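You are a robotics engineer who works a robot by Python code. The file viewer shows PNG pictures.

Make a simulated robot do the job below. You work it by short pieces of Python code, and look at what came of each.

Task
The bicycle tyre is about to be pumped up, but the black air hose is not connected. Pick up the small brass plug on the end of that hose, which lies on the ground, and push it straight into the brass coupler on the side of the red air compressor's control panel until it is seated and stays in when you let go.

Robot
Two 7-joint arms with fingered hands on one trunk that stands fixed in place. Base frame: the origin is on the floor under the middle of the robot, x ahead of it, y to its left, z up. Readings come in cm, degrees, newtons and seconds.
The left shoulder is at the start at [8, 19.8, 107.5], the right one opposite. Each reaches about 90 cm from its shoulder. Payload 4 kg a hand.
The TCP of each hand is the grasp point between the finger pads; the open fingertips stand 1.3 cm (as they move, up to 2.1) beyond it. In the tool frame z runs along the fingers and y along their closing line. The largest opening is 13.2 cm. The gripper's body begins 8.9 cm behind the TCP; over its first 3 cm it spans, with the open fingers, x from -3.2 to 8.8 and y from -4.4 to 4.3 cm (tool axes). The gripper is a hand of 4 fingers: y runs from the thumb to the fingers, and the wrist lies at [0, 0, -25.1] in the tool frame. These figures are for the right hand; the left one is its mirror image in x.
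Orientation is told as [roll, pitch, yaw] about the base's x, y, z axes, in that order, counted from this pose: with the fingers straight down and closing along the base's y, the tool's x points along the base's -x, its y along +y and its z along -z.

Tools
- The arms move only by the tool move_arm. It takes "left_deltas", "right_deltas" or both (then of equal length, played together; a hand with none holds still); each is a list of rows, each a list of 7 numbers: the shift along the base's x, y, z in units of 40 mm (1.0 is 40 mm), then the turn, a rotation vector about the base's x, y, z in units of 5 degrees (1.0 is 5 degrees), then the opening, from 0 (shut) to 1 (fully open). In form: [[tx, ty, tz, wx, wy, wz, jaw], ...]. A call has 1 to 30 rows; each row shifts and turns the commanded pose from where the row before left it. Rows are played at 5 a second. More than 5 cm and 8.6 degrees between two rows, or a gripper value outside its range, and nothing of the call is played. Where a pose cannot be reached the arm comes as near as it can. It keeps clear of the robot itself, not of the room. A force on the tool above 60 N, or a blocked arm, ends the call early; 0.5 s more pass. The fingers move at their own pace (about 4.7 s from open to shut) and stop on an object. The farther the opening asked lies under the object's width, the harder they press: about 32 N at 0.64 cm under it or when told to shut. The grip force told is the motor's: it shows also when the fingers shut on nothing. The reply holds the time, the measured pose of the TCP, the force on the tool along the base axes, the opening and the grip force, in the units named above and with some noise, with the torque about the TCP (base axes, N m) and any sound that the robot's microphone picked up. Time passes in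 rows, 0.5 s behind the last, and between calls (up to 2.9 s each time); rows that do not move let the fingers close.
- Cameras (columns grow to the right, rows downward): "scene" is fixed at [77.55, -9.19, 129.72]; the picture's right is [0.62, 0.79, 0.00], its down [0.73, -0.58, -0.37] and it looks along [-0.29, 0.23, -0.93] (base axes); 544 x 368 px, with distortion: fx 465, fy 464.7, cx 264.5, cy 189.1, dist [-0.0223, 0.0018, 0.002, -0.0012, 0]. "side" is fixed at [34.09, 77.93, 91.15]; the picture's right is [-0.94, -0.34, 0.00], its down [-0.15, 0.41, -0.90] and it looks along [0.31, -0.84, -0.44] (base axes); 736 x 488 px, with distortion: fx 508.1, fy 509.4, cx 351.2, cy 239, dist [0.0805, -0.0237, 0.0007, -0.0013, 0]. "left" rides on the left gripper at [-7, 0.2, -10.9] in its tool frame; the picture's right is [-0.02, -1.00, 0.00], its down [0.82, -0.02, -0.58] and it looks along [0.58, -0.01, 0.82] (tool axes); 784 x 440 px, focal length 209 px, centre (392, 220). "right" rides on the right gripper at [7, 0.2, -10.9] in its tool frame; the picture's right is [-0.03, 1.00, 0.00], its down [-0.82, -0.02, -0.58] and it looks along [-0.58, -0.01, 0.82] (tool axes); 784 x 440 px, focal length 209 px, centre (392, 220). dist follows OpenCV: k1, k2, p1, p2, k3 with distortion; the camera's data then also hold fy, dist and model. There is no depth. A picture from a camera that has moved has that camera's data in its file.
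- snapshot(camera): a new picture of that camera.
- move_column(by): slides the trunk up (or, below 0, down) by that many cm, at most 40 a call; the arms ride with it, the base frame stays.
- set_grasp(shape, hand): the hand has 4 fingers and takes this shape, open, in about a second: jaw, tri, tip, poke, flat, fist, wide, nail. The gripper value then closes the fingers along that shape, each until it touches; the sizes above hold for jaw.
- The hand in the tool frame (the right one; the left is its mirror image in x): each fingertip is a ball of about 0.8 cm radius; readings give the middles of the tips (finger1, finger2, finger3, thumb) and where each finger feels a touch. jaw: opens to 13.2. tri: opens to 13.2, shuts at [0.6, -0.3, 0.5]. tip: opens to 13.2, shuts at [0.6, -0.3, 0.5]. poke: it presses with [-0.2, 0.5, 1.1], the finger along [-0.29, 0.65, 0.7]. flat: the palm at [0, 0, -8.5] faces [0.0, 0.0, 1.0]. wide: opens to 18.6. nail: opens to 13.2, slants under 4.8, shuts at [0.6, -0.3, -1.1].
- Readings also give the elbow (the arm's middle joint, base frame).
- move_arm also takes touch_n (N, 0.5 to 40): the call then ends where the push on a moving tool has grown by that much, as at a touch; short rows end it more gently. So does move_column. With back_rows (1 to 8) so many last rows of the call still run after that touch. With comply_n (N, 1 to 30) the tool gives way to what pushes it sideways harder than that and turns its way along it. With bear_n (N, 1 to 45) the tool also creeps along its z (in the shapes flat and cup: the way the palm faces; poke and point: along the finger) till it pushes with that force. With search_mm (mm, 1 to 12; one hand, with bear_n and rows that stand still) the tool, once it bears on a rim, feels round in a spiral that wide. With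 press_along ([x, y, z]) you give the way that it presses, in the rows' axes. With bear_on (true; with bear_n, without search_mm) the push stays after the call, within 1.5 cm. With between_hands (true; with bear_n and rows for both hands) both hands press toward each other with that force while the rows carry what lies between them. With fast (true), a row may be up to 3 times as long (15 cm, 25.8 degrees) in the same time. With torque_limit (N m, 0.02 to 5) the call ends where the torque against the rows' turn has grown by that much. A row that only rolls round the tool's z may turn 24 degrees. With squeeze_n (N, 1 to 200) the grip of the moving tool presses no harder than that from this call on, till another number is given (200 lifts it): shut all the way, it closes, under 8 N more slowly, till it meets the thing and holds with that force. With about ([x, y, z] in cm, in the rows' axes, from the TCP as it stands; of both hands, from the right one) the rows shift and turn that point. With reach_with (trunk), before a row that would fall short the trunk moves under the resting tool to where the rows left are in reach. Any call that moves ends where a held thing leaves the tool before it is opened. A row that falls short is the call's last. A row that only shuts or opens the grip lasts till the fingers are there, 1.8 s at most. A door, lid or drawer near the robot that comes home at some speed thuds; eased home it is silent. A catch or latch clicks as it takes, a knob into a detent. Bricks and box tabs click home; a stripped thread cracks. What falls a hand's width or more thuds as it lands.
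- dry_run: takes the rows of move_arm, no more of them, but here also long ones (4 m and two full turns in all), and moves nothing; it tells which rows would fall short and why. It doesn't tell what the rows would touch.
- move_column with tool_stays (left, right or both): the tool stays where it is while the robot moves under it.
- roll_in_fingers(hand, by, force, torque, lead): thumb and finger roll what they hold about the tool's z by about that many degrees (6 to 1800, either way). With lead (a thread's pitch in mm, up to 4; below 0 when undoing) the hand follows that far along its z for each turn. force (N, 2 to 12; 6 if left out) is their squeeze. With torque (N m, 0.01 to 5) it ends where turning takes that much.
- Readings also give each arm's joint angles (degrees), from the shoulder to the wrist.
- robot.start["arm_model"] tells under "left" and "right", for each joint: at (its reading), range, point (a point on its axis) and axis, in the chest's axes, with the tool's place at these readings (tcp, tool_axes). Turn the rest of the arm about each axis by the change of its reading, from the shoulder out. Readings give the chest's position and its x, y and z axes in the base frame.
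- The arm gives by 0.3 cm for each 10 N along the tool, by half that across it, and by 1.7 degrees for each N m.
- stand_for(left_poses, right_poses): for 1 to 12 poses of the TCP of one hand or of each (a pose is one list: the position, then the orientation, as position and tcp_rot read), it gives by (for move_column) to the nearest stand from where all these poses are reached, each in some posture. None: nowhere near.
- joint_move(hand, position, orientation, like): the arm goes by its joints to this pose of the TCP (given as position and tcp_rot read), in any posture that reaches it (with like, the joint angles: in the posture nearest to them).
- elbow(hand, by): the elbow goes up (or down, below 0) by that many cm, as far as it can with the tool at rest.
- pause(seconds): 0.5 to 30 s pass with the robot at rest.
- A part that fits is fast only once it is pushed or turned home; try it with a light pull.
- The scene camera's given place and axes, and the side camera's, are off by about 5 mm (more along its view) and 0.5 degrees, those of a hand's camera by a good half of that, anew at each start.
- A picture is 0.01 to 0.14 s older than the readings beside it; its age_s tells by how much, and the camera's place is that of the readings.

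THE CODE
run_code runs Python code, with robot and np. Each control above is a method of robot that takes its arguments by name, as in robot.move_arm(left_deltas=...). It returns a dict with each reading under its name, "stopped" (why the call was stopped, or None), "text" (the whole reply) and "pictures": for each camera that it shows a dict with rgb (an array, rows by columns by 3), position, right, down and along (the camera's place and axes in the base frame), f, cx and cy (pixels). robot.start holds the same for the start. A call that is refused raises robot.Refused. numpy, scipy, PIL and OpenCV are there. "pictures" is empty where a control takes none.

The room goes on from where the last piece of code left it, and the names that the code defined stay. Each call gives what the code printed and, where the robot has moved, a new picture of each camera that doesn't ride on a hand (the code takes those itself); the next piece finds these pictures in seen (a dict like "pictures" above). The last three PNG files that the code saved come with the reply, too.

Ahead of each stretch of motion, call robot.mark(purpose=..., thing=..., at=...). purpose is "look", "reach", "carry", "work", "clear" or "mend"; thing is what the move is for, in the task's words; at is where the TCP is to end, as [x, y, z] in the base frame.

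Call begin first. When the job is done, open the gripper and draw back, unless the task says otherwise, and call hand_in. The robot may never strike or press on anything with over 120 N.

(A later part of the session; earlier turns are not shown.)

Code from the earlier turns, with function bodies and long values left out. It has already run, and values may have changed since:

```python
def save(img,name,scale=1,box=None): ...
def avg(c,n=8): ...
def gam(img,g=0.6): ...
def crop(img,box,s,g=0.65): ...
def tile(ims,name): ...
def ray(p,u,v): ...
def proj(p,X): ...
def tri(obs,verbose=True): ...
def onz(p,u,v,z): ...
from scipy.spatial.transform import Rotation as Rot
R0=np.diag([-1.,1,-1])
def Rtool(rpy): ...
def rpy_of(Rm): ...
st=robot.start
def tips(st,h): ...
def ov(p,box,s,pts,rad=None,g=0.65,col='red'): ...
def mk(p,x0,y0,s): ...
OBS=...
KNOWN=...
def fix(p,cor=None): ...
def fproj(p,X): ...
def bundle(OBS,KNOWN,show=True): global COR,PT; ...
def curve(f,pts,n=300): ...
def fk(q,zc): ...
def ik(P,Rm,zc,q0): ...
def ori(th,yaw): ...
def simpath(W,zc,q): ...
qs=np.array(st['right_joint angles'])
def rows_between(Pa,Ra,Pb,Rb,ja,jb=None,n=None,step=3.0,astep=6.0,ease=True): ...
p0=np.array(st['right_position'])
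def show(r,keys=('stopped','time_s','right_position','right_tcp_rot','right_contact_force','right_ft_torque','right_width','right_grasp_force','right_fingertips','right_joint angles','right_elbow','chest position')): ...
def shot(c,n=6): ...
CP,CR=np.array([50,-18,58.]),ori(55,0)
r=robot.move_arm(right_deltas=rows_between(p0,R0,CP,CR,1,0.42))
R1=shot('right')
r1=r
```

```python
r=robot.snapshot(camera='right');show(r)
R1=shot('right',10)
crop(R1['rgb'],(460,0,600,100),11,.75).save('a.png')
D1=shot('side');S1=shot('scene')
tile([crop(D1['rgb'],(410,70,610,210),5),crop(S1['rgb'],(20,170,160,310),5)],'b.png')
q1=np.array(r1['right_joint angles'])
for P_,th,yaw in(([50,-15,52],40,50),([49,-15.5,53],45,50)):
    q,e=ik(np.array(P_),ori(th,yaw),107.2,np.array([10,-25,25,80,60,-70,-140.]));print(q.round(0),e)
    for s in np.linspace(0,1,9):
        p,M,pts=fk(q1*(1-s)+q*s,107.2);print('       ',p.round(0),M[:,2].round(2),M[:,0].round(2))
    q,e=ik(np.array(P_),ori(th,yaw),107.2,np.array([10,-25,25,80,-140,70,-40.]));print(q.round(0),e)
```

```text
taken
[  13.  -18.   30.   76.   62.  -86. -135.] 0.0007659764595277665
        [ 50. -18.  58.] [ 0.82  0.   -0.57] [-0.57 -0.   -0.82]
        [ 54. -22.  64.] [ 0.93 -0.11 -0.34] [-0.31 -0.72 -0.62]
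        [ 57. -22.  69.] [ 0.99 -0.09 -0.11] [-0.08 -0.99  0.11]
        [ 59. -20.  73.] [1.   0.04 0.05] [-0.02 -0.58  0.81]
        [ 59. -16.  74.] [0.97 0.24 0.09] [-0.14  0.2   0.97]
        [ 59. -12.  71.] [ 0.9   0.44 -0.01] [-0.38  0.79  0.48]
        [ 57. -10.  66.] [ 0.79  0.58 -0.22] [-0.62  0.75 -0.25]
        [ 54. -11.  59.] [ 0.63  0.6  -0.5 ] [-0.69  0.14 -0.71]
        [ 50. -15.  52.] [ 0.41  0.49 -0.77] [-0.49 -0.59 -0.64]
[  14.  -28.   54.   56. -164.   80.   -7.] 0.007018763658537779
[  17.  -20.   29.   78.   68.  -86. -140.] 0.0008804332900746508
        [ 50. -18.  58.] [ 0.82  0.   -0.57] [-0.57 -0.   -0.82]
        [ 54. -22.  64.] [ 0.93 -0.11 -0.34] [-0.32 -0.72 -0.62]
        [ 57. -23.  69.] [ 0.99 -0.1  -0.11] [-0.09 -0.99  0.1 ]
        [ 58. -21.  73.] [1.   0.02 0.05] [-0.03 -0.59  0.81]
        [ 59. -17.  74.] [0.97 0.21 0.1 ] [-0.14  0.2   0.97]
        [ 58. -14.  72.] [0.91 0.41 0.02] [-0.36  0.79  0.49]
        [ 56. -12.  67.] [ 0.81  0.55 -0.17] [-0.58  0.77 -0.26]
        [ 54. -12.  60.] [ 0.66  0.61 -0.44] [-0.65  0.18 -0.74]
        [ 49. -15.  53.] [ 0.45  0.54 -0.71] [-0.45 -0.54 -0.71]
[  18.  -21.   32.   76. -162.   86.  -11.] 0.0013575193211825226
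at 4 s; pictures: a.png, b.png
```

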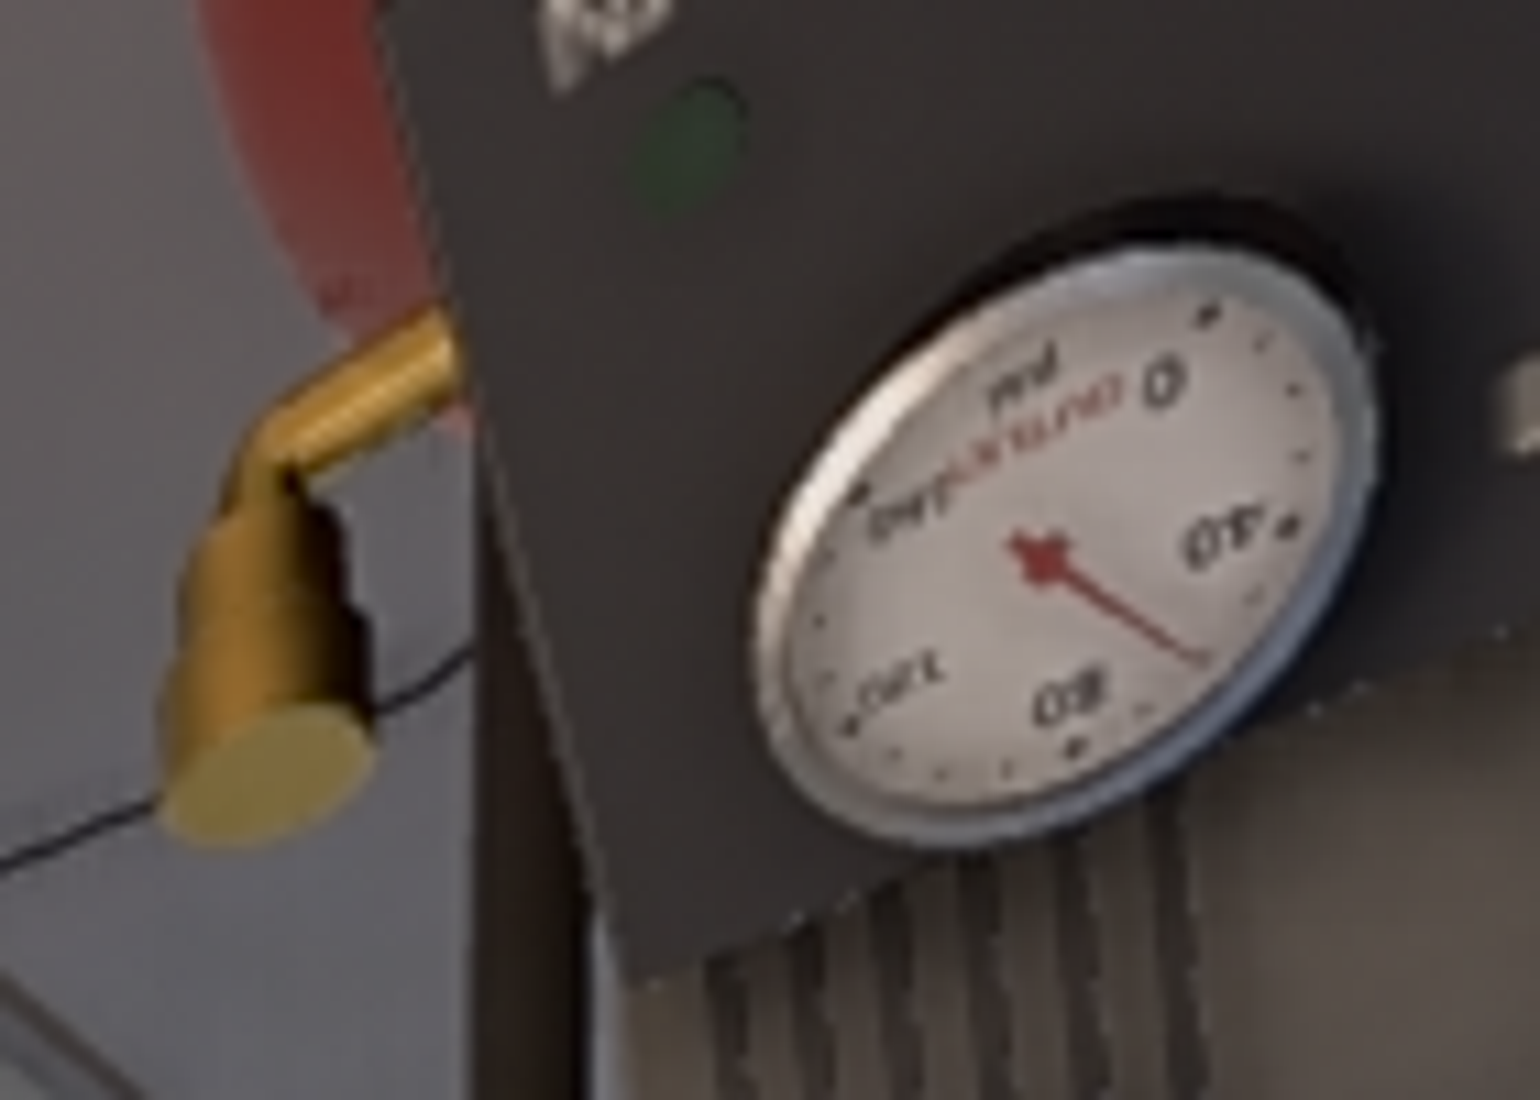

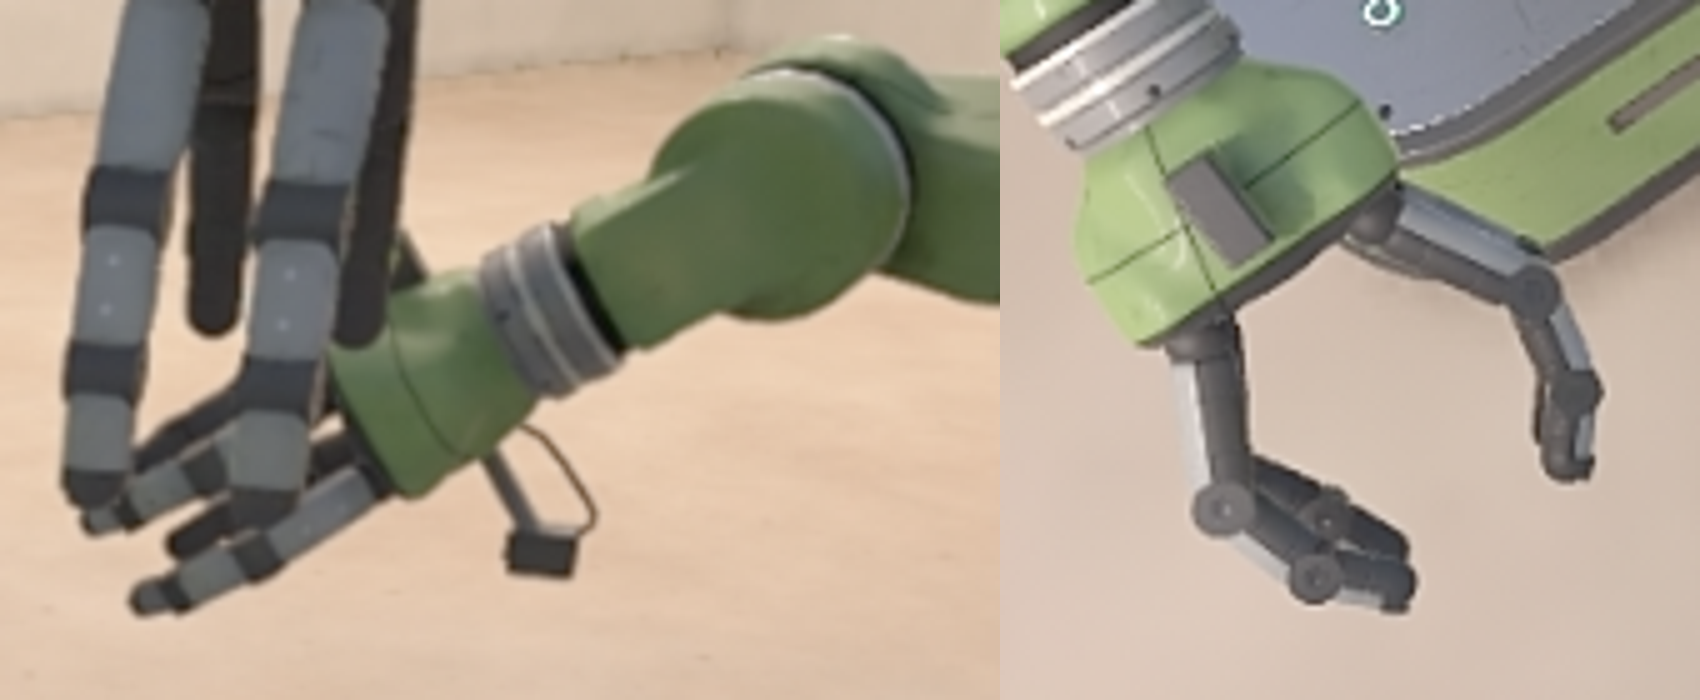

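```python
PRE=np.array([48.6,-16.1,11.0]);RG=ori(45,50)
for g in([15,-20,30,75],[15,-25,50,55],[15,-30,65,40],[15,-5,10,80],[15,10,-20,90],[15,-25,85,5]):
    q,e=ik(PRE+[0,0,40],RG,107.2,np.array(g+[68,-80,-140.]));p,M,pts=fk(q,67.2)
    path=np.array([fk(q1*(1-s)+q*s,107.2)[0] for s in np.linspace(0,1,21)])
    print(q.round(0),round(e,3),pts[2:6].round(0).tolist(),'len',np.linalg.norm(np.diff(path,axis=0),axis=1).sum().round(1),'zmax',path[:,2].max().round(1))
rp=list(rpy_of(RG))
print(robot.stand_for(right_poses=[list(PRE)+rp,[53.7,-10,4.2]+rp,[75,-.8,36]+rp,[75,-.8,42]+rp])['text'])
```

```text
[  19.  -20.   29.   74.   68.  -84. -145.] 0.0 [[3.0, -18.0, 51.0], [9.0, -20.0, 35.0], [18.0, -23.0, 31.0], [37.0, -30.0, 29.0]] len 46.8 zmax 72.0
[  19.  -28.   49.   58.   68.  -80. -150.] 0.0 [[1.0, -17.0, 52.0], [9.0, -20.0, 38.0], [18.0, -23.0, 33.0], [37.0, -30.0, 29.0]] len 44.2 zmax 70.4
[  19.  -33.   62.   45.   68.  -76. -155.] 0.001 [[-1.0, -17.0, 53.0], [10.0, -21.0, 40.0], [18.0, -23.0, 34.0], [37.0, -30.0, 29.0]] len 41.9 zmax 68.9
[  19.  -11.   12.   86.   69.  -87. -142.] 0.0 [[5.0, -19.0, 51.0], [9.0, -20.0, 34.0], [18.0, -23.0, 30.0], [37.0, -30.0, 29.0]] len 48.2 zmax 72.7
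[  19.    4.  -18.  102.   69.  -88. -140.] 0.001 [[9.0, -20.0, 50.0], [8.0, -20.0, 33.0], [18.0, -23.0, 29.0], [37.0, -30.0, 29.0]] len 48.1 zmax 72.7
[  19.  -37.   84.   18.   70.  -68. -166.] 0.001 [[-2.0, -17.0, 54.0], [12.0, -21.0, 45.0], [19.0, -24.0, 38.0], [37.0, -30.0, 29.0]] len 37.7 zmax 65.3
by: -40.0
at 4 s; pictures: scene, side
```

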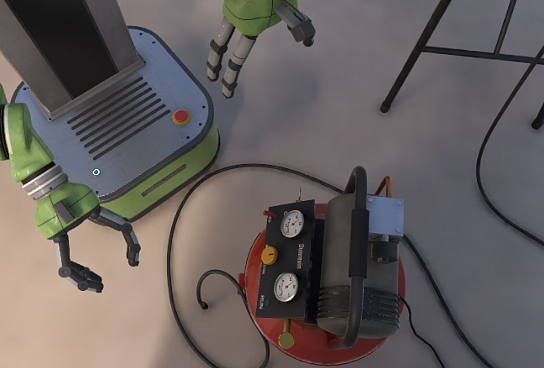

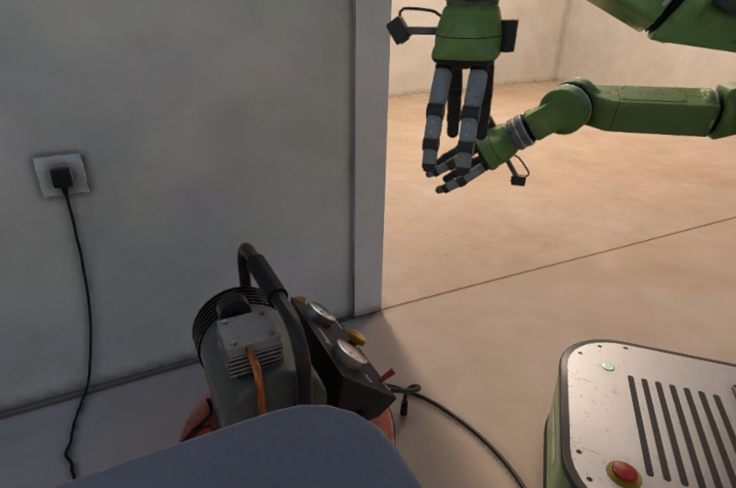

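```python
RG=ori(45,45);PRE=np.array([48.2,-15.7,11.5])
q,e=ik(PRE+[0,0,40],RG,107.2,np.array([17,-28,49,58,66,-80,-145.]));print(q.round(0),e)
r=robot.joint_move(hand='right',position=list(PRE+[0,0,40]),orientation=list(rpy_of(RG)),like=list(q));show(r);r2_=r
R2=shot('right');save(gam(R2['rgb'],.75),'a.png',2)
```

```text
[  17.  -32.   50.   63.   65.  -75. -146.] 0.0003391674685177366
time_s: 9.2
right_position: [48.33, -15.76, 51.46]
right_tcp_rot: [-0.1, -44.8, 45.2]
right_contact_force: [-0.2, 0.6, 0.5]
right_ft_torque: [0.0, 0.0, 0.04]
right_width: 5.53
right_grasp_force: 0.0
right_shape: tip
right_fingertips: [[1.76, 3.52, 0.53], [-1.83, 3.4, 0.58], [-1.83, -3.57, 0.67], [1.78, -3.6, 0.54]]
right_joint angles: [17.1, -12.3, 7.5, 92.4, 65.2, -81.5, -137.9]
right_elbow: [6.91, -19.38, 74.2]
trunk travel left (down, up): [-48.4, 35.6]
chest position: [0.14, 0.05, 107.66]
at 9 s; pictures: scene, side, a.png
```

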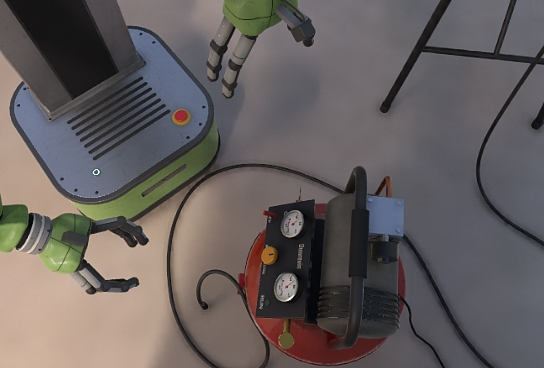

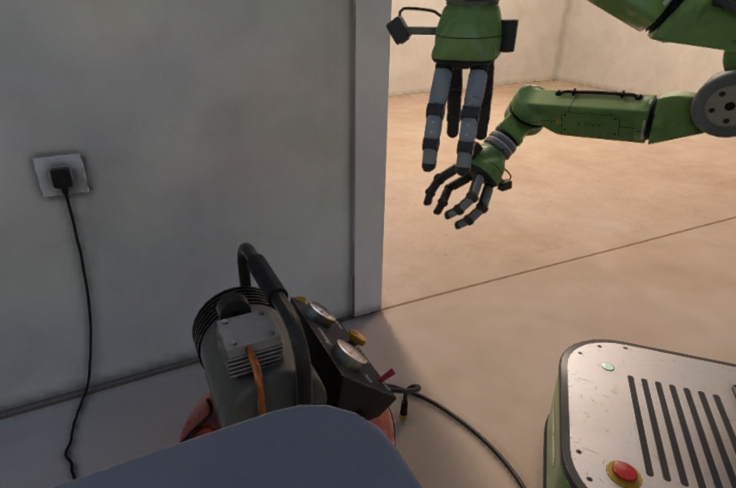

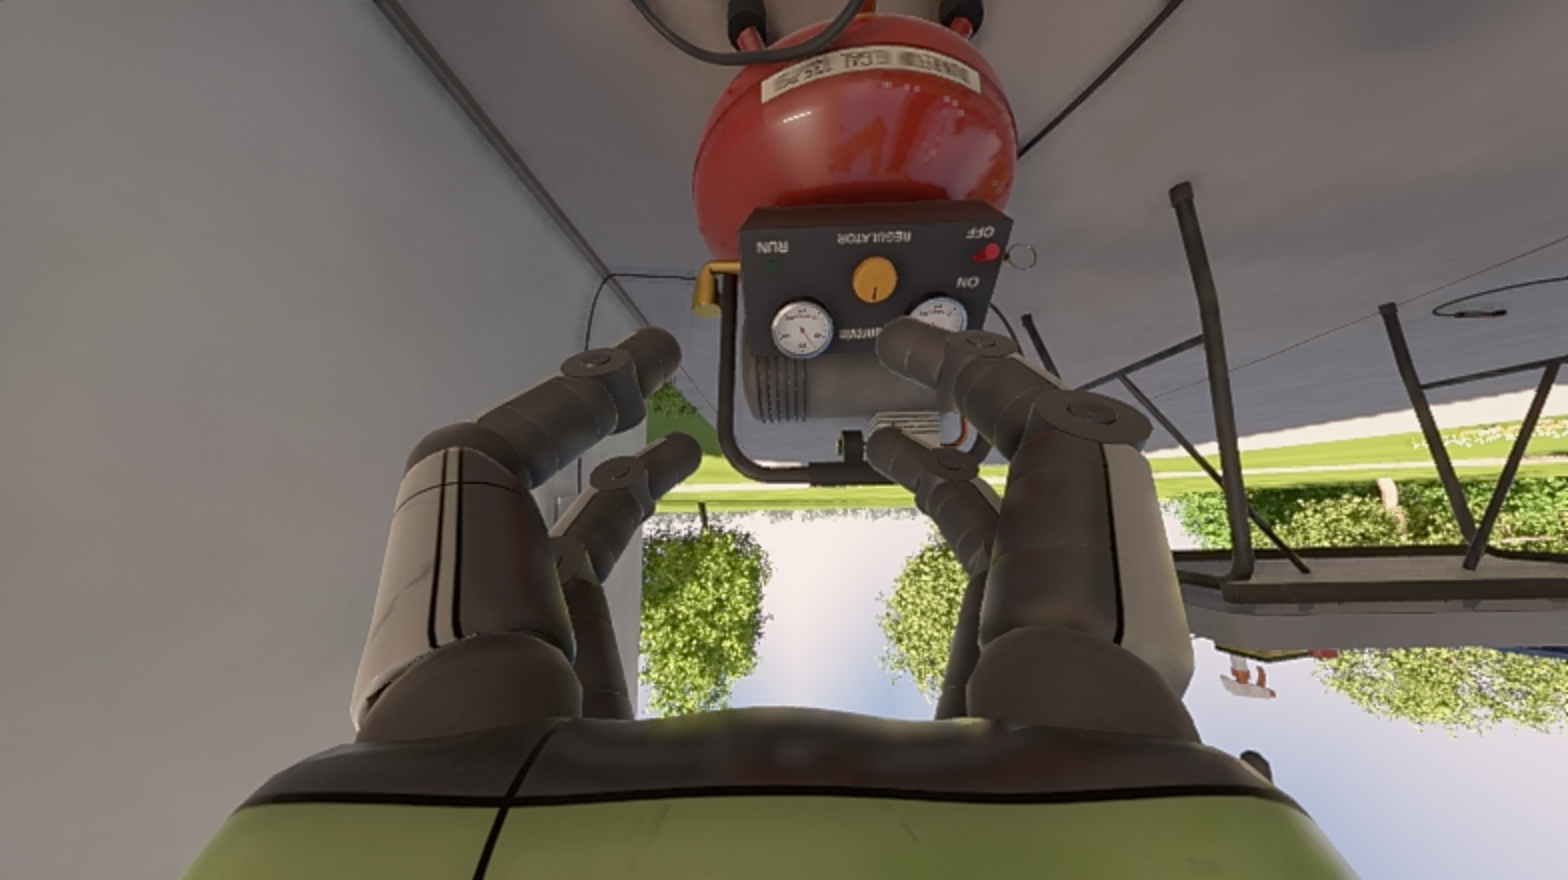

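```python
crop(R2['rgb'],(335,90,535,195),8,.7).save('c.png')
r=robot.move_column(by=-37);print(r['text']);r3_=r
R3=shot('right');save(gam(R3['rgb'],.75),'a.png',2)
L3=shot('left');save(gam(L3['rgb'],.75),'b.png',2)
```

```text
time_s: 14.0
left_position: [42.46, 17.45, 37.18]
left_tcp_rot: [0.1, 0.1, 0.0]
left_contact_force: [0.0, 0.6, -0.1]
left_ft_torque: [-0.04, 0.0, -0.02]
left_width: 13.18
left_grasp_force: 0.1
left_shape: jaw
left_fingertips: [[-1.85, 7.42, 0.53], [1.77, 7.48, 0.45], [1.8, -7.37, 0.44], [-1.77, -7.37, 0.46]]
left_joint angles: [-3.7, -37.5, 94.5, 61.1, 74.1, -163.8, 167.8]
left_elbow: [13.7, 19.3, 51.49]
right_position: [48.19, -15.62, 14.62]
right_tcp_rot: [-0.1, -44.8, 45.2]
right_contact_force: [-0.2, 0.4, -0.6]
right_ft_torque: [0.0, 0.0, -0.01]
right_width: 5.53
right_grasp_force: 0.1
right_shape: tip
right_fingertips: [[1.76, 3.52, 0.53], [-1.83, 3.4, 0.58], [-1.83, -3.57, 0.67], [1.78, -3.6, 0.54]]
right_joint angles: [17.0, -12.3, 7.3, 92.9, 65.2, -81.7, -137.5]
right_elbow: [6.52, -19.26, 37.27]
trunk travel left (down, up): [-11.6, 72.4]
chest position: [0.05, 0.06, 70.64]
chest axes: [[1.0, 0.0, -0.0014], [0.0, 1.0, 0.0001], [0.0014, -0.0001, 1.0]]
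at 14 s; pictures: scene, side, c.png, a.png, b.png
```

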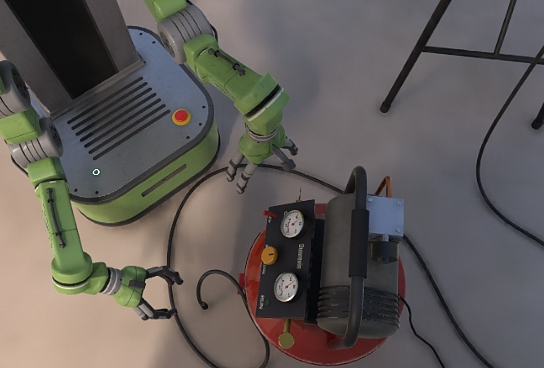

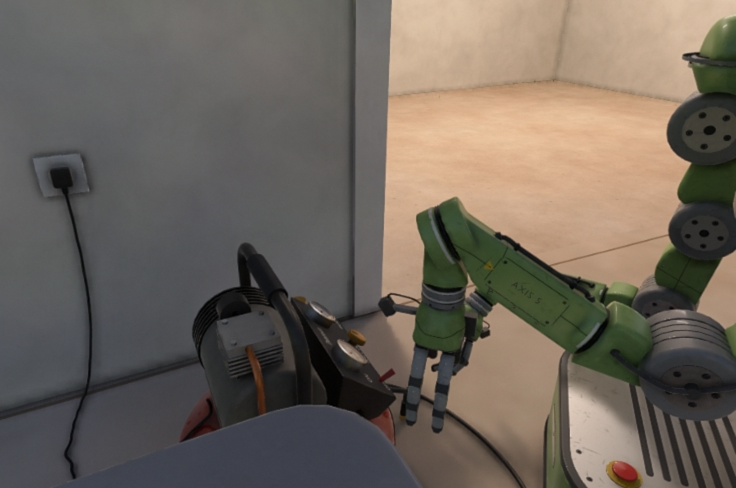

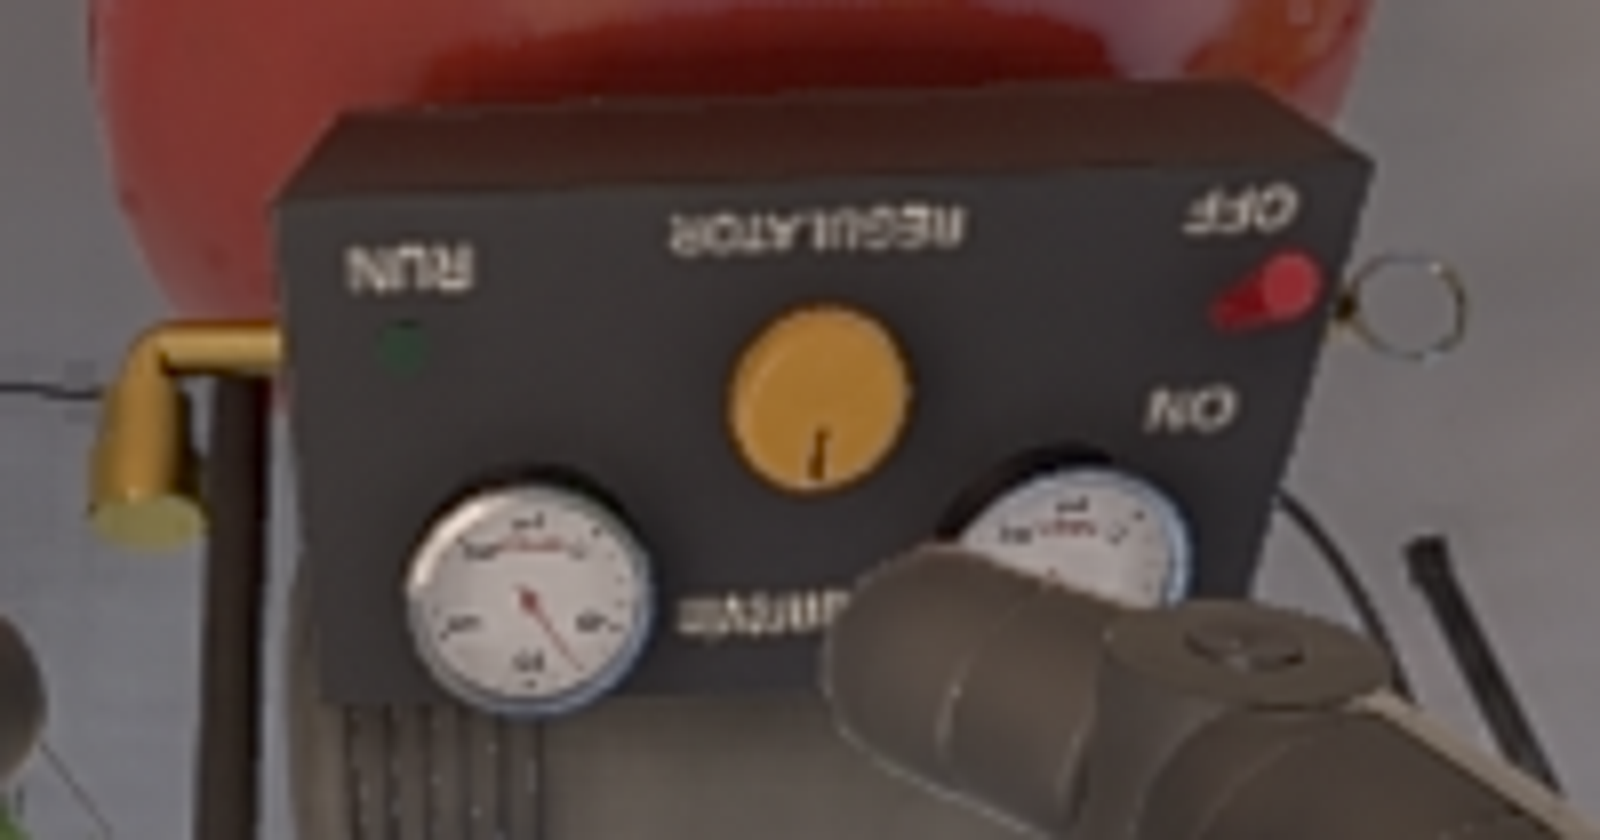

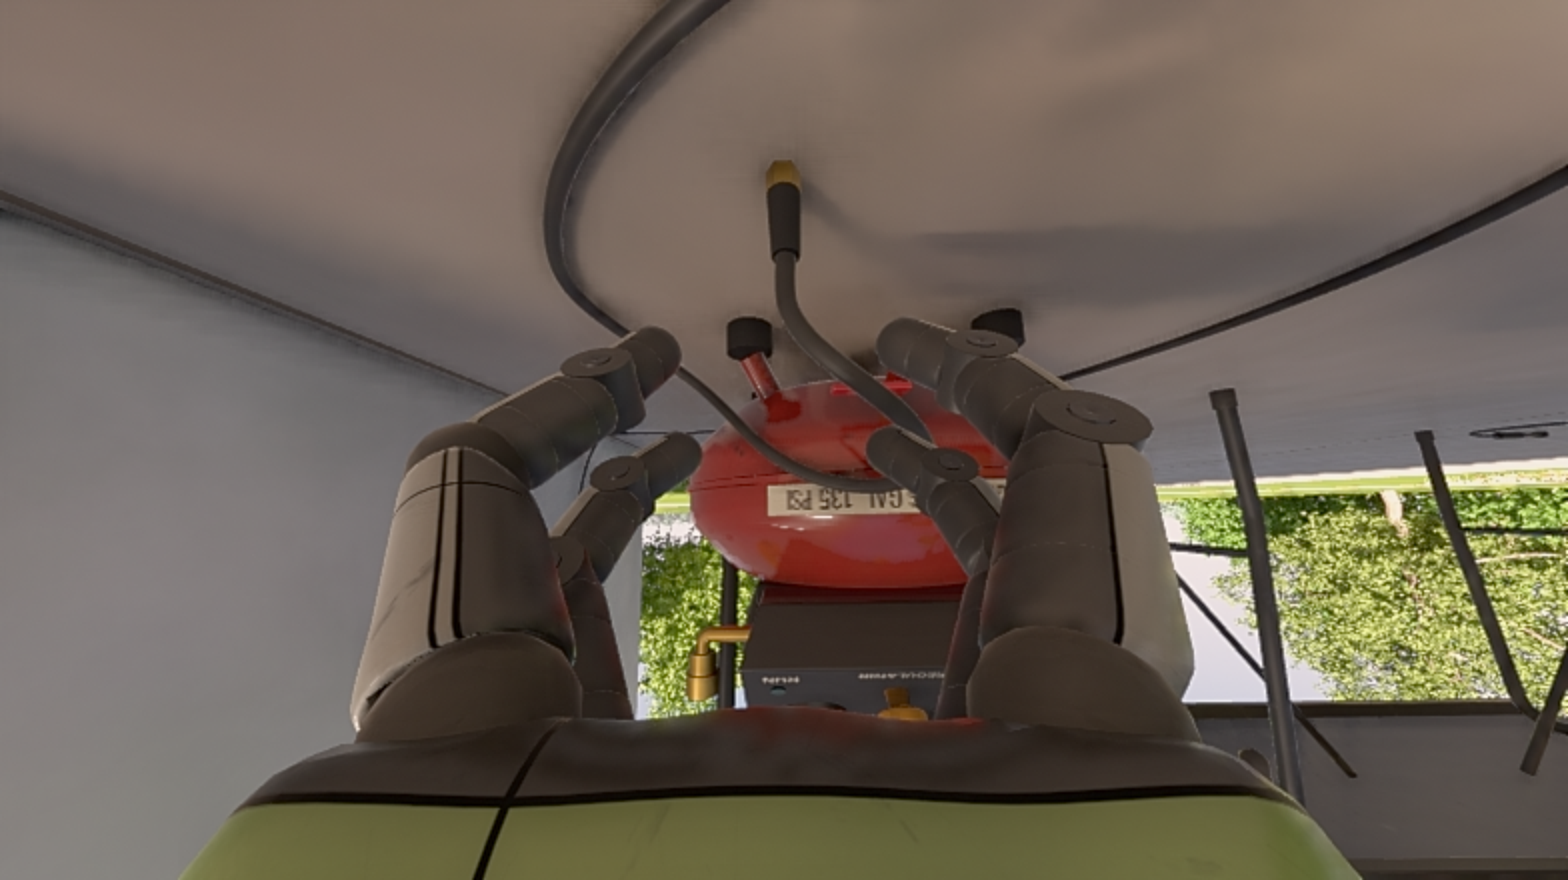

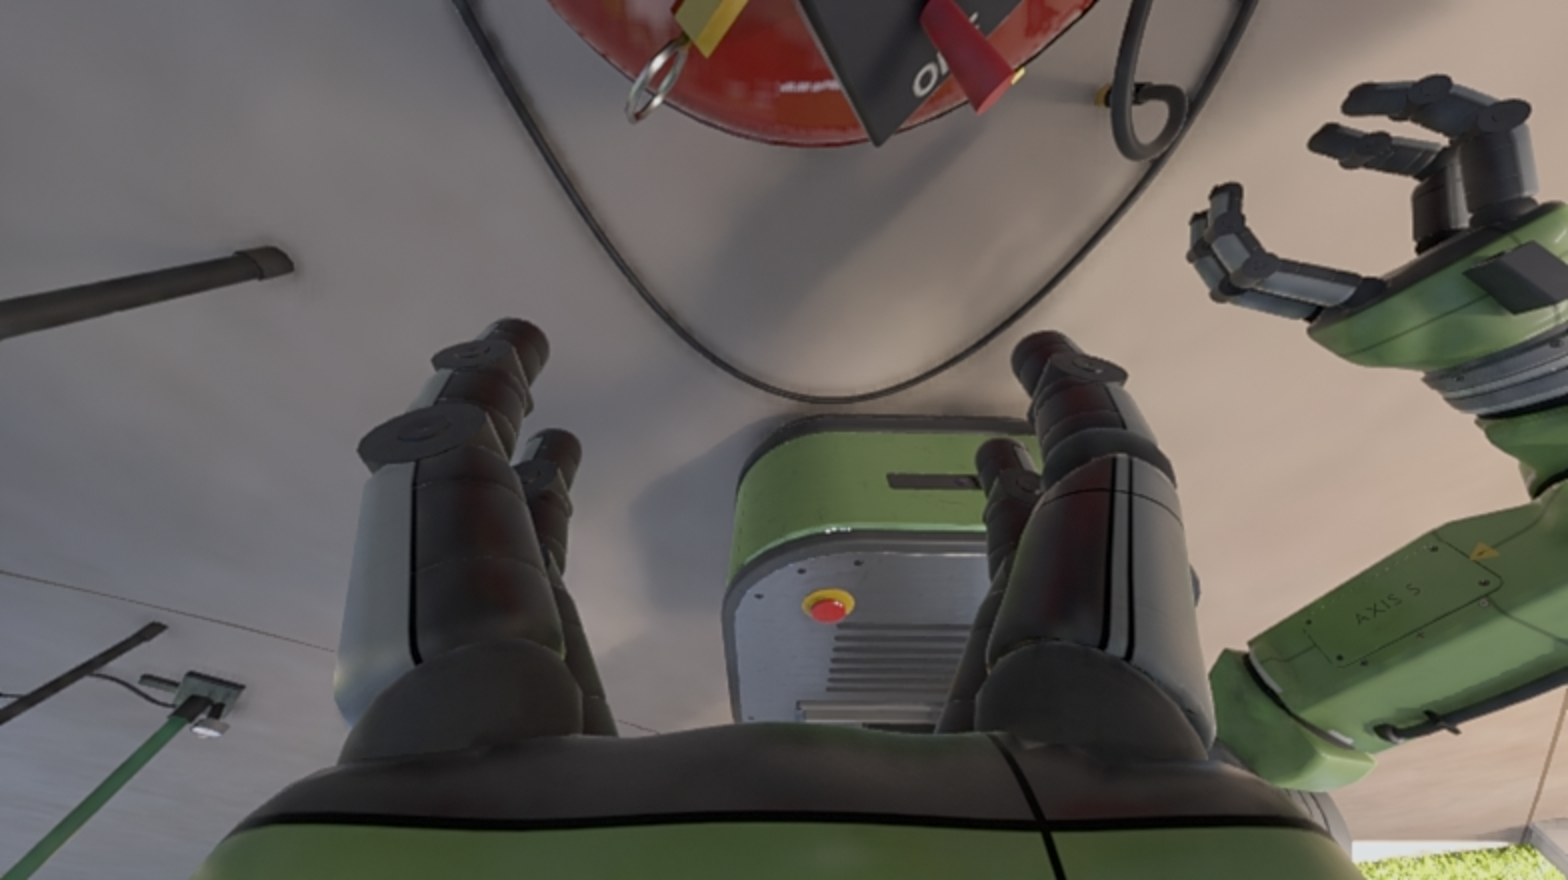

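```python
R3=shot('right',10);L3=shot('left',10)
tile([crop(R3['rgb'],(367,70,417,150),14,.6),crop(R3['rgb'],(335,295,405,375),14,.6)],'a.png')
crop(L3['rgb'],(420,0,620,90),8,.6).save('b.png')
crop(L3['rgb'],(360,265,500,365),8,.6).save('c.png')
```

```text
at 14 s; pictures: a.png, b.png, c.png
```

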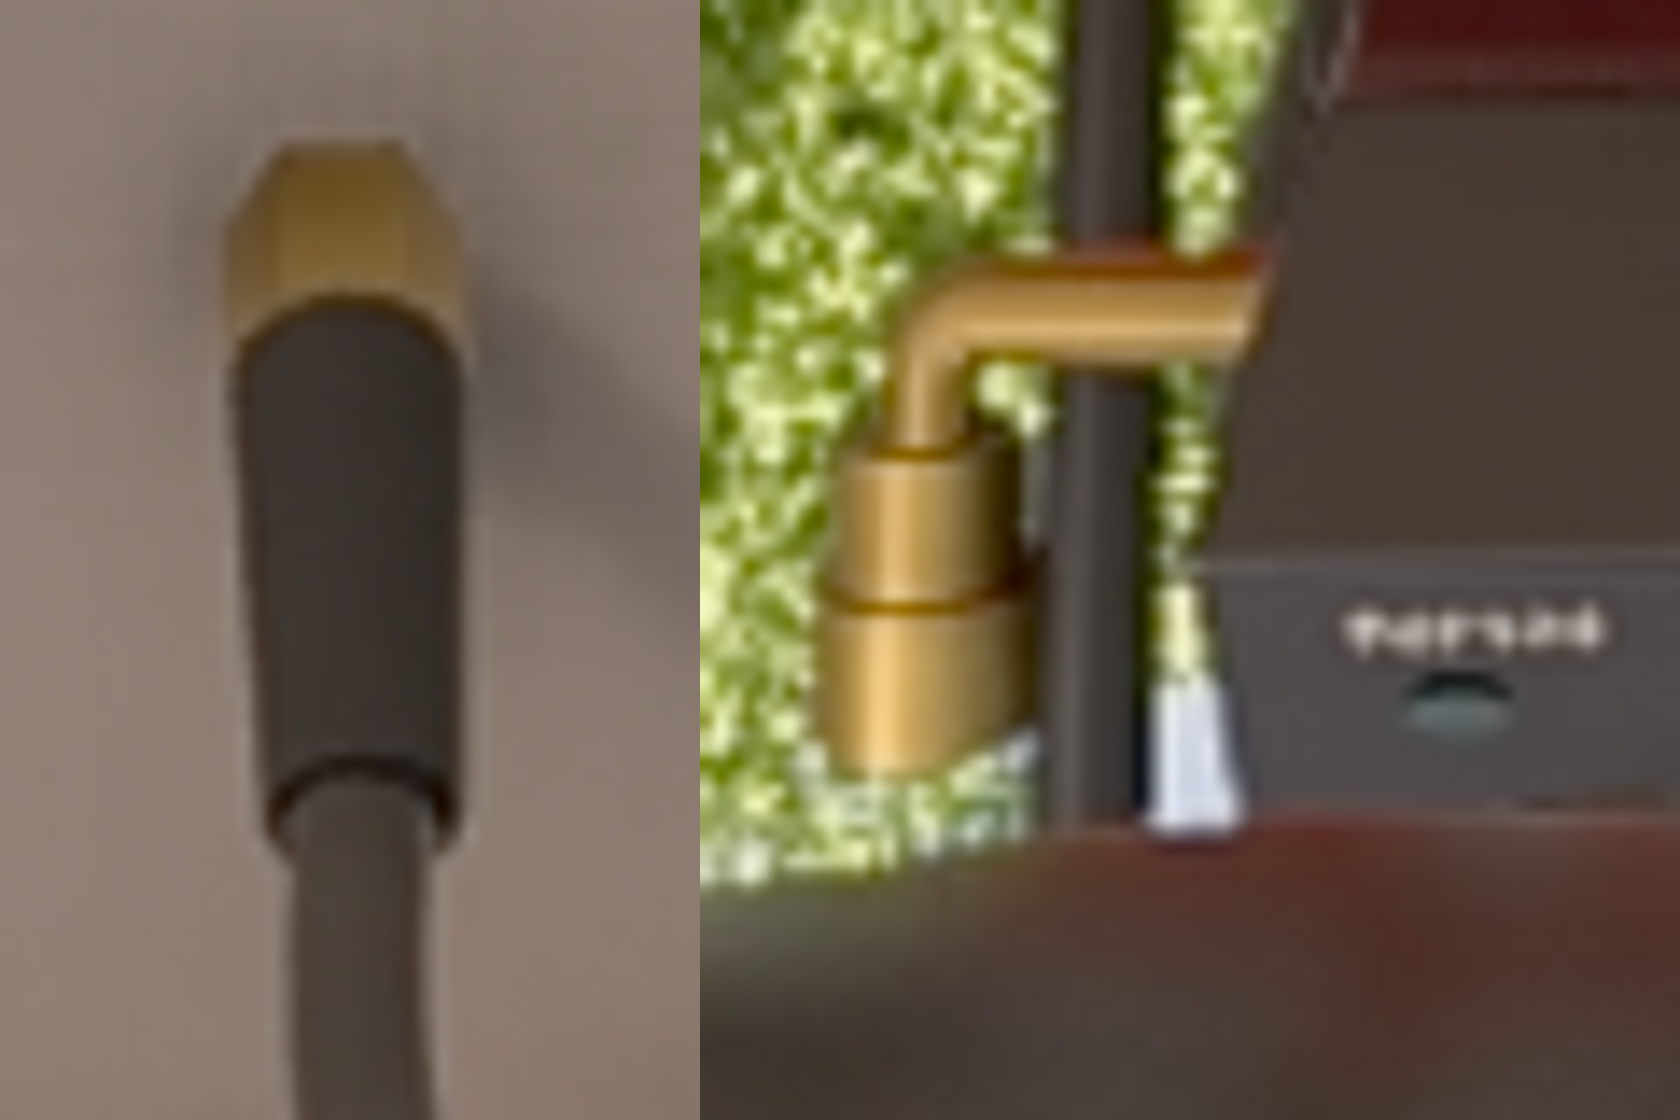

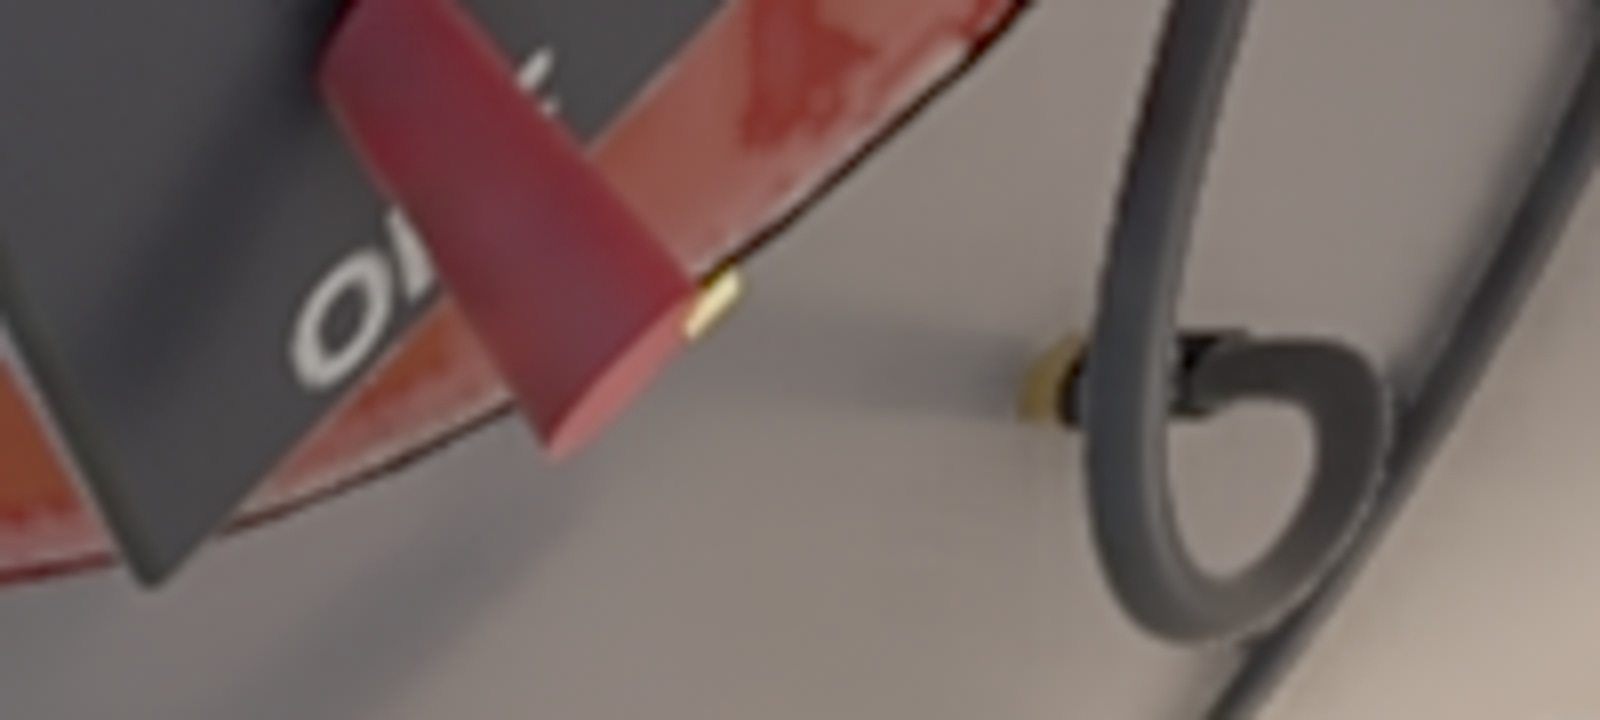

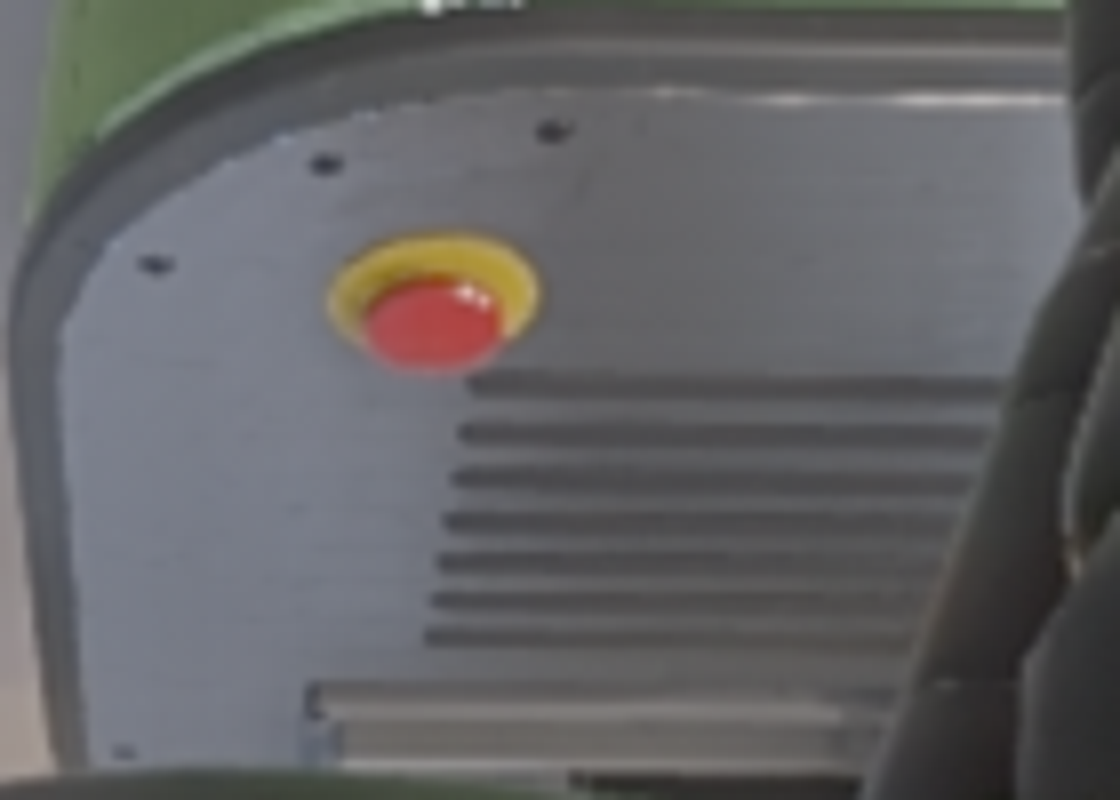

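```python
def shot(c,n=8):
    ps=[robot.snapshot(camera=c)['pictures'][c] for i in range(n)]
    p=dict(ps[-1]);p['cam']=c
    for k in('rgb','position','right','down','along'):p[k]=np.mean([np.array(a[k],float) for a in ps],0)
    p['sd']=np.std([a['position'] for a in ps],0)
    return p
t=shot('right');print(t['sd'],t['position'],R3['position'])
a1=mk(R1,460,0,11);a2=mk(R2,335,90,8);a3=mk(R3,367,70,14);a3b=mk(R3,285,295,14);l3=mk(L3,420,0,8);l3b=mk(L3,360,265,8)
OBS['coupler']+=[a1(268,775),a2(148,524)]
OBS['g1']+=[a1(1043,560),a2(528,601)]
OBS['knob']+=[a2(820,402)]
OBS['led']+=[a1(690,150),a2(403,346),a3b(1458,712)]
OBS['c3']+=[a1(625,992),a2(322,706,1)]
OBS['c4']+=[a2(270,207),a3b(1208,568)]
OBS['c2']+=[a2(1376,158),l3(150,594)]
OBS['sw']+=[a2(1291,284),l3(622,376)]
OBS['sleevetop']+=[a3(362,832),l3(1222,370,1)]
OBS['brass']+=[a3(345,280,1),l3(1075,382,1)]
OBS['b_s1']+=[l3b(155,264)];OBS['b_s2']+=[l3b(325,164)];OBS['b_s3']+=[l3b(552,131)];OBS['b_v1l']+=[l3b(465,384)];OBS['b_v7l']+=[l3b(424,637)]
bundle(OBS,KNOWN)
R3f=fix(R3)
for nm,(x0,x1,y) in dict(hex=(222,474,330),slv_bot=(236,464,380),slv_top=(266,460,820),hose=(290,428,950)).items():
    o,d=ray(R3f,*a3((x0+x1)/2,y)[1:3]);X=PT['sleevetop'];t=((X-o)[:2]@d[:2])/(d[:2]@d[:2]);Y=o+t*d
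    print(nm,Y.round(2),'width',round((x1-x0)/14*((Y-o)@R3f['along'])/R3f['f'],2))
```

```text
[0.00000000e+00 3.55271368e-15 3.55271368e-15] [ 39.26 -24.52  17.43] [ 39.26 -24.52  17.43]
cost 40.29419142546985 262
scene [-0.24 -0.26  0.31  0.41 -0.07 -0.01] [0.19 0.2  0.17 0.12 0.11 0.1 ]
side [ 0.06  0.43  0.09 -0.07  0.26 -0.06] [0.14 0.16 0.19 0.11 0.1  0.11]
left [ 0.23 -0.04  0.41 -0.39  0.03  0.13] [0.1  0.11 0.1  0.08 0.08 0.11]
right [ 0.04  0.2   0.22 -0.29 -0.06  0.42] [0.11 0.15 0.07 0.13 0.11 0.09]
coupler [74.1  -1.63 33.52] [0.11 0.1  0.13] [[-0.3, -0.4], [0.4, 0.3], [-0.4, 1.2], [-0.1, 0.3], [-0.3, -0.4]]
knob [58.7   6.18 33.99] [0.08 0.1  0.13] [[-0.1, -0.0], [-0.3, -0.1], [0.3, 0.6], [-0.3, 0.7]]
g1 [66.44  4.63 36.47] [0.08 0.09 0.11] [[0.0, -0.1], [0.2, -0.0], [-0.0, -0.1], [-0.1, -0.0], [-0.1, -0.0]]
g2 [57.13 13.98 36.41] [0.09 0.1  0.13] [[0.2, 0.0], [0.1, 0.0], [0.1, 0.0], [0.6, 0.2]]
brass [ 53.03 -10.75   0.5 ] [0.11 0.11 0.16] [[0.8, 0.6], [-0.1, -0.2], [0.1, -0.5], [-0.3, -0.4], [0.3, -0.3], [-0.7, 0.0]]
sleevetop [ 52.94 -10.82   5.09] [0.1  0.1  0.13] [[-0.3, -0.2], [0.4, 1.4], [-0.1, -0.3], [1.3, -0.3], [0.2, -0.1], [-0.6, -0.3]]
c1 [55.92 20.85 37.47] [0.09 0.12 0.14] [[0.1, 0.0], [0.1, -0.0]]
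c2 [49.04 14.01 29.26] [0.08 0.09 0.14] [[-0.2, -0.3], [0.8, 1.7], [0.1, -0.0], [-0.4, 0.7], [0.3, -0.1]]
c3 [73.28  3.43 37.49] [0.1  0.1  0.13] [[-0.1, 0.2], [-0.4, -1.2], [0.5, -0.1], [0.2, -0.6], [-0.5, -0.3]]
c4 [66.43 -3.32 29.37] [0.1  0.09 0.11] [[0.1, -0.1], [0.1, 0.3], [0.6, -0.3], [-0.6, 0.1]]
led [65.97  0.1  31.66] [0.08 0.08 0.1 ] [[0.0, 0.4], [0.1, -0.3], [-0.2, -0.0], [-0.0, 0.2], [0.5, 0.0]]
sw [50.37 11.57 32.71] [0.07 0.09 0.11] [[-0.8, 0.1], [0.1, -0.1], [0.3, 0.0], [-0.8, 0.4], [-0.2, -0.0]]
estop [14.39 12.67 25.98] [0.12 0.11 0.18] [[-0.0, -0.2], [0.3, 0.4], [-0.3, 0.1]]
b_pw [ 14.35 -12.78  25.24] [0.13 0.12 0.17] [[0.0, 0.2], [0.1, -0.2], [0.1, 0.1]]
b_s1 [15.43 18.97 25.11] [0.18 0.1  0.18] [[0.3, -0.0], [0.1, 0.1], [0.1, 0.1]]
b_s2 [19.1  15.3  25.08] [0.11 0.09 0.14] [[0.1, -0.0], [0.2, 0.1], [-0.0, -0.1], [-0.1, 0.1]]
b_s3 [20.35 10.52 25.07] [0.1  0.08 0.14] [[-0.0, 0.3], [0.0, 0.1], [-0.0, -0.2], [0.4, -0.2], [0.1, -0.1]]
b_s4 [ 19.14 -15.38  25.18] [0.12 0.11 0.17] [[0.0, 0.3], [0.1, -0.0], [-0.1, 0.0], [0.7, -0.9]]
b_s5 [ 15.4  -19.1   25.16] [0.13 0.12 0.17] [[0.1, 0.1], [0.1, 0.1], [0.1, -0.0]]
b_s6 [ 10.68 -20.32  25.18] [0.14 0.12 0.17] [[0.0, 0.2], [-0.1, 0.2], [0.0, 0.0]]
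b_v1l [10.75 11.48 25.1 ] [0.12 0.07 0.15] [[0.1, -0.4], [-0.4, 0.1], [-0.2, -0.2], [-0.0, -0.2]]
b_v1r [ 10.78 -11.53  25.21] [0.12 0.08 0.16] [[0.1, -0.0], [-0.1, 0.2], [0.0, 0.2]]
b_v7l [-2.39 11.46 25.18] [0.17 0.09 0.16] [[-0.1, -0.1], [-0.1, -0.0], [-0.1, -0.1]]
b_v7r [ -2.4  -11.48  25.22] [0.16 0.11 0.18] [[-0.1, 0.0], [-0.1, 0.1]]
foot [ 3.756e+01  7.143e+01 -2.000e-02] [0.35 1.11 1.52] [[-0.7, -0.4], [-0.8, -0.2], [-0.6, -0.1]]
wall [ 70.78 -50.93   0.15] [0.33 0.49 0.29] [[-0.8, -0.2], [-0.4, 0.8]]
[[-0.3, 0.2], [-0.6, -0.6], [-0.8, 0.1], [0.4, -0.1], [-0.2, -0.6], [0.4, -0.5], [1.2, -0.4], [0.7, -0.8], [-0.7, -0.5], [-0.1, 0.4]]
hex [ 52.96 -10.84   1.05] width 1.86
slv_bot [ 52.96 -10.83   1.46] width 1.68
slv_top [ 52.95 -10.83   5.01] width 1.39
hose [ 52.99 -10.87   6.02] width 0.98
at 14 s; pictures: none, as the robot has not moved
```

```python
G=np.array([53.0,-10.8,3.3]);PIN=np.array([1.8,0,0.5])
TG=G-RG@PIN;AH=np.array([.7071,.7071,0])
def pose(r): return np.array(r['right_position']),Rtool(r['right_tcp_rot'])
p,M=pose(r3_)
CP=TG-4.5*AH+[0,0,1.3]
rows=rows_between(p,M,CP,RG,0.42,0.28,n=9)
print(robot.dry_run(right_deltas=rows+rows_between(CP,RG,TG-[0,0,.5],RG,.28,n=4))['text'])
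d=robot.dry_run(right_deltas=rows+rows_between(CP,RG,TG,RG,.28,n=4))
if 'every row' in d['text']:
    r=robot.move_arm(right_deltas=rows);show(r);r4_=r
    R4=shot('right');save(gam(R4['rgb'],.7),'a.png',2)
```

```text
every row is in reach
right fingertips at the last pose, as now bent (base frame): [[50.6, -8.3, 2.6], [52.4, -6.6, 5.1], [57.3, -11.5, 5.1], [55.6, -13.4, 2.7]]
time_s: 16.4
right_position: [50.49, -13.33, 6.09]
right_tcp_rot: [0.2, -45.2, 44.9]
right_contact_force: [-0.6, 0.7, -0.1]
right_ft_torque: [0.02, -0.02, -0.01]
right_width: 3.52
right_grasp_force: 0.1
right_shape: tip
right_fingertips: [[1.81, 2.6, 0.44], [-1.76, 2.61, 0.52], [-1.85, -2.52, 0.52], [1.8, -2.57, 0.61]]
right_joint angles: [11.8, -1.2, -0.8, 73.5, 64.6, -63.0, -153.0]
right_elbow: [10.57, -20.2, 37.21]
right joints allow a turn about the tool's z of: [330.0, -20.0]
trunk travel left (down, up): [-11.6, 72.4]
chest position: [0.05, 0.06, 70.67]
at 16 s; pictures: scene, side, a.png
```

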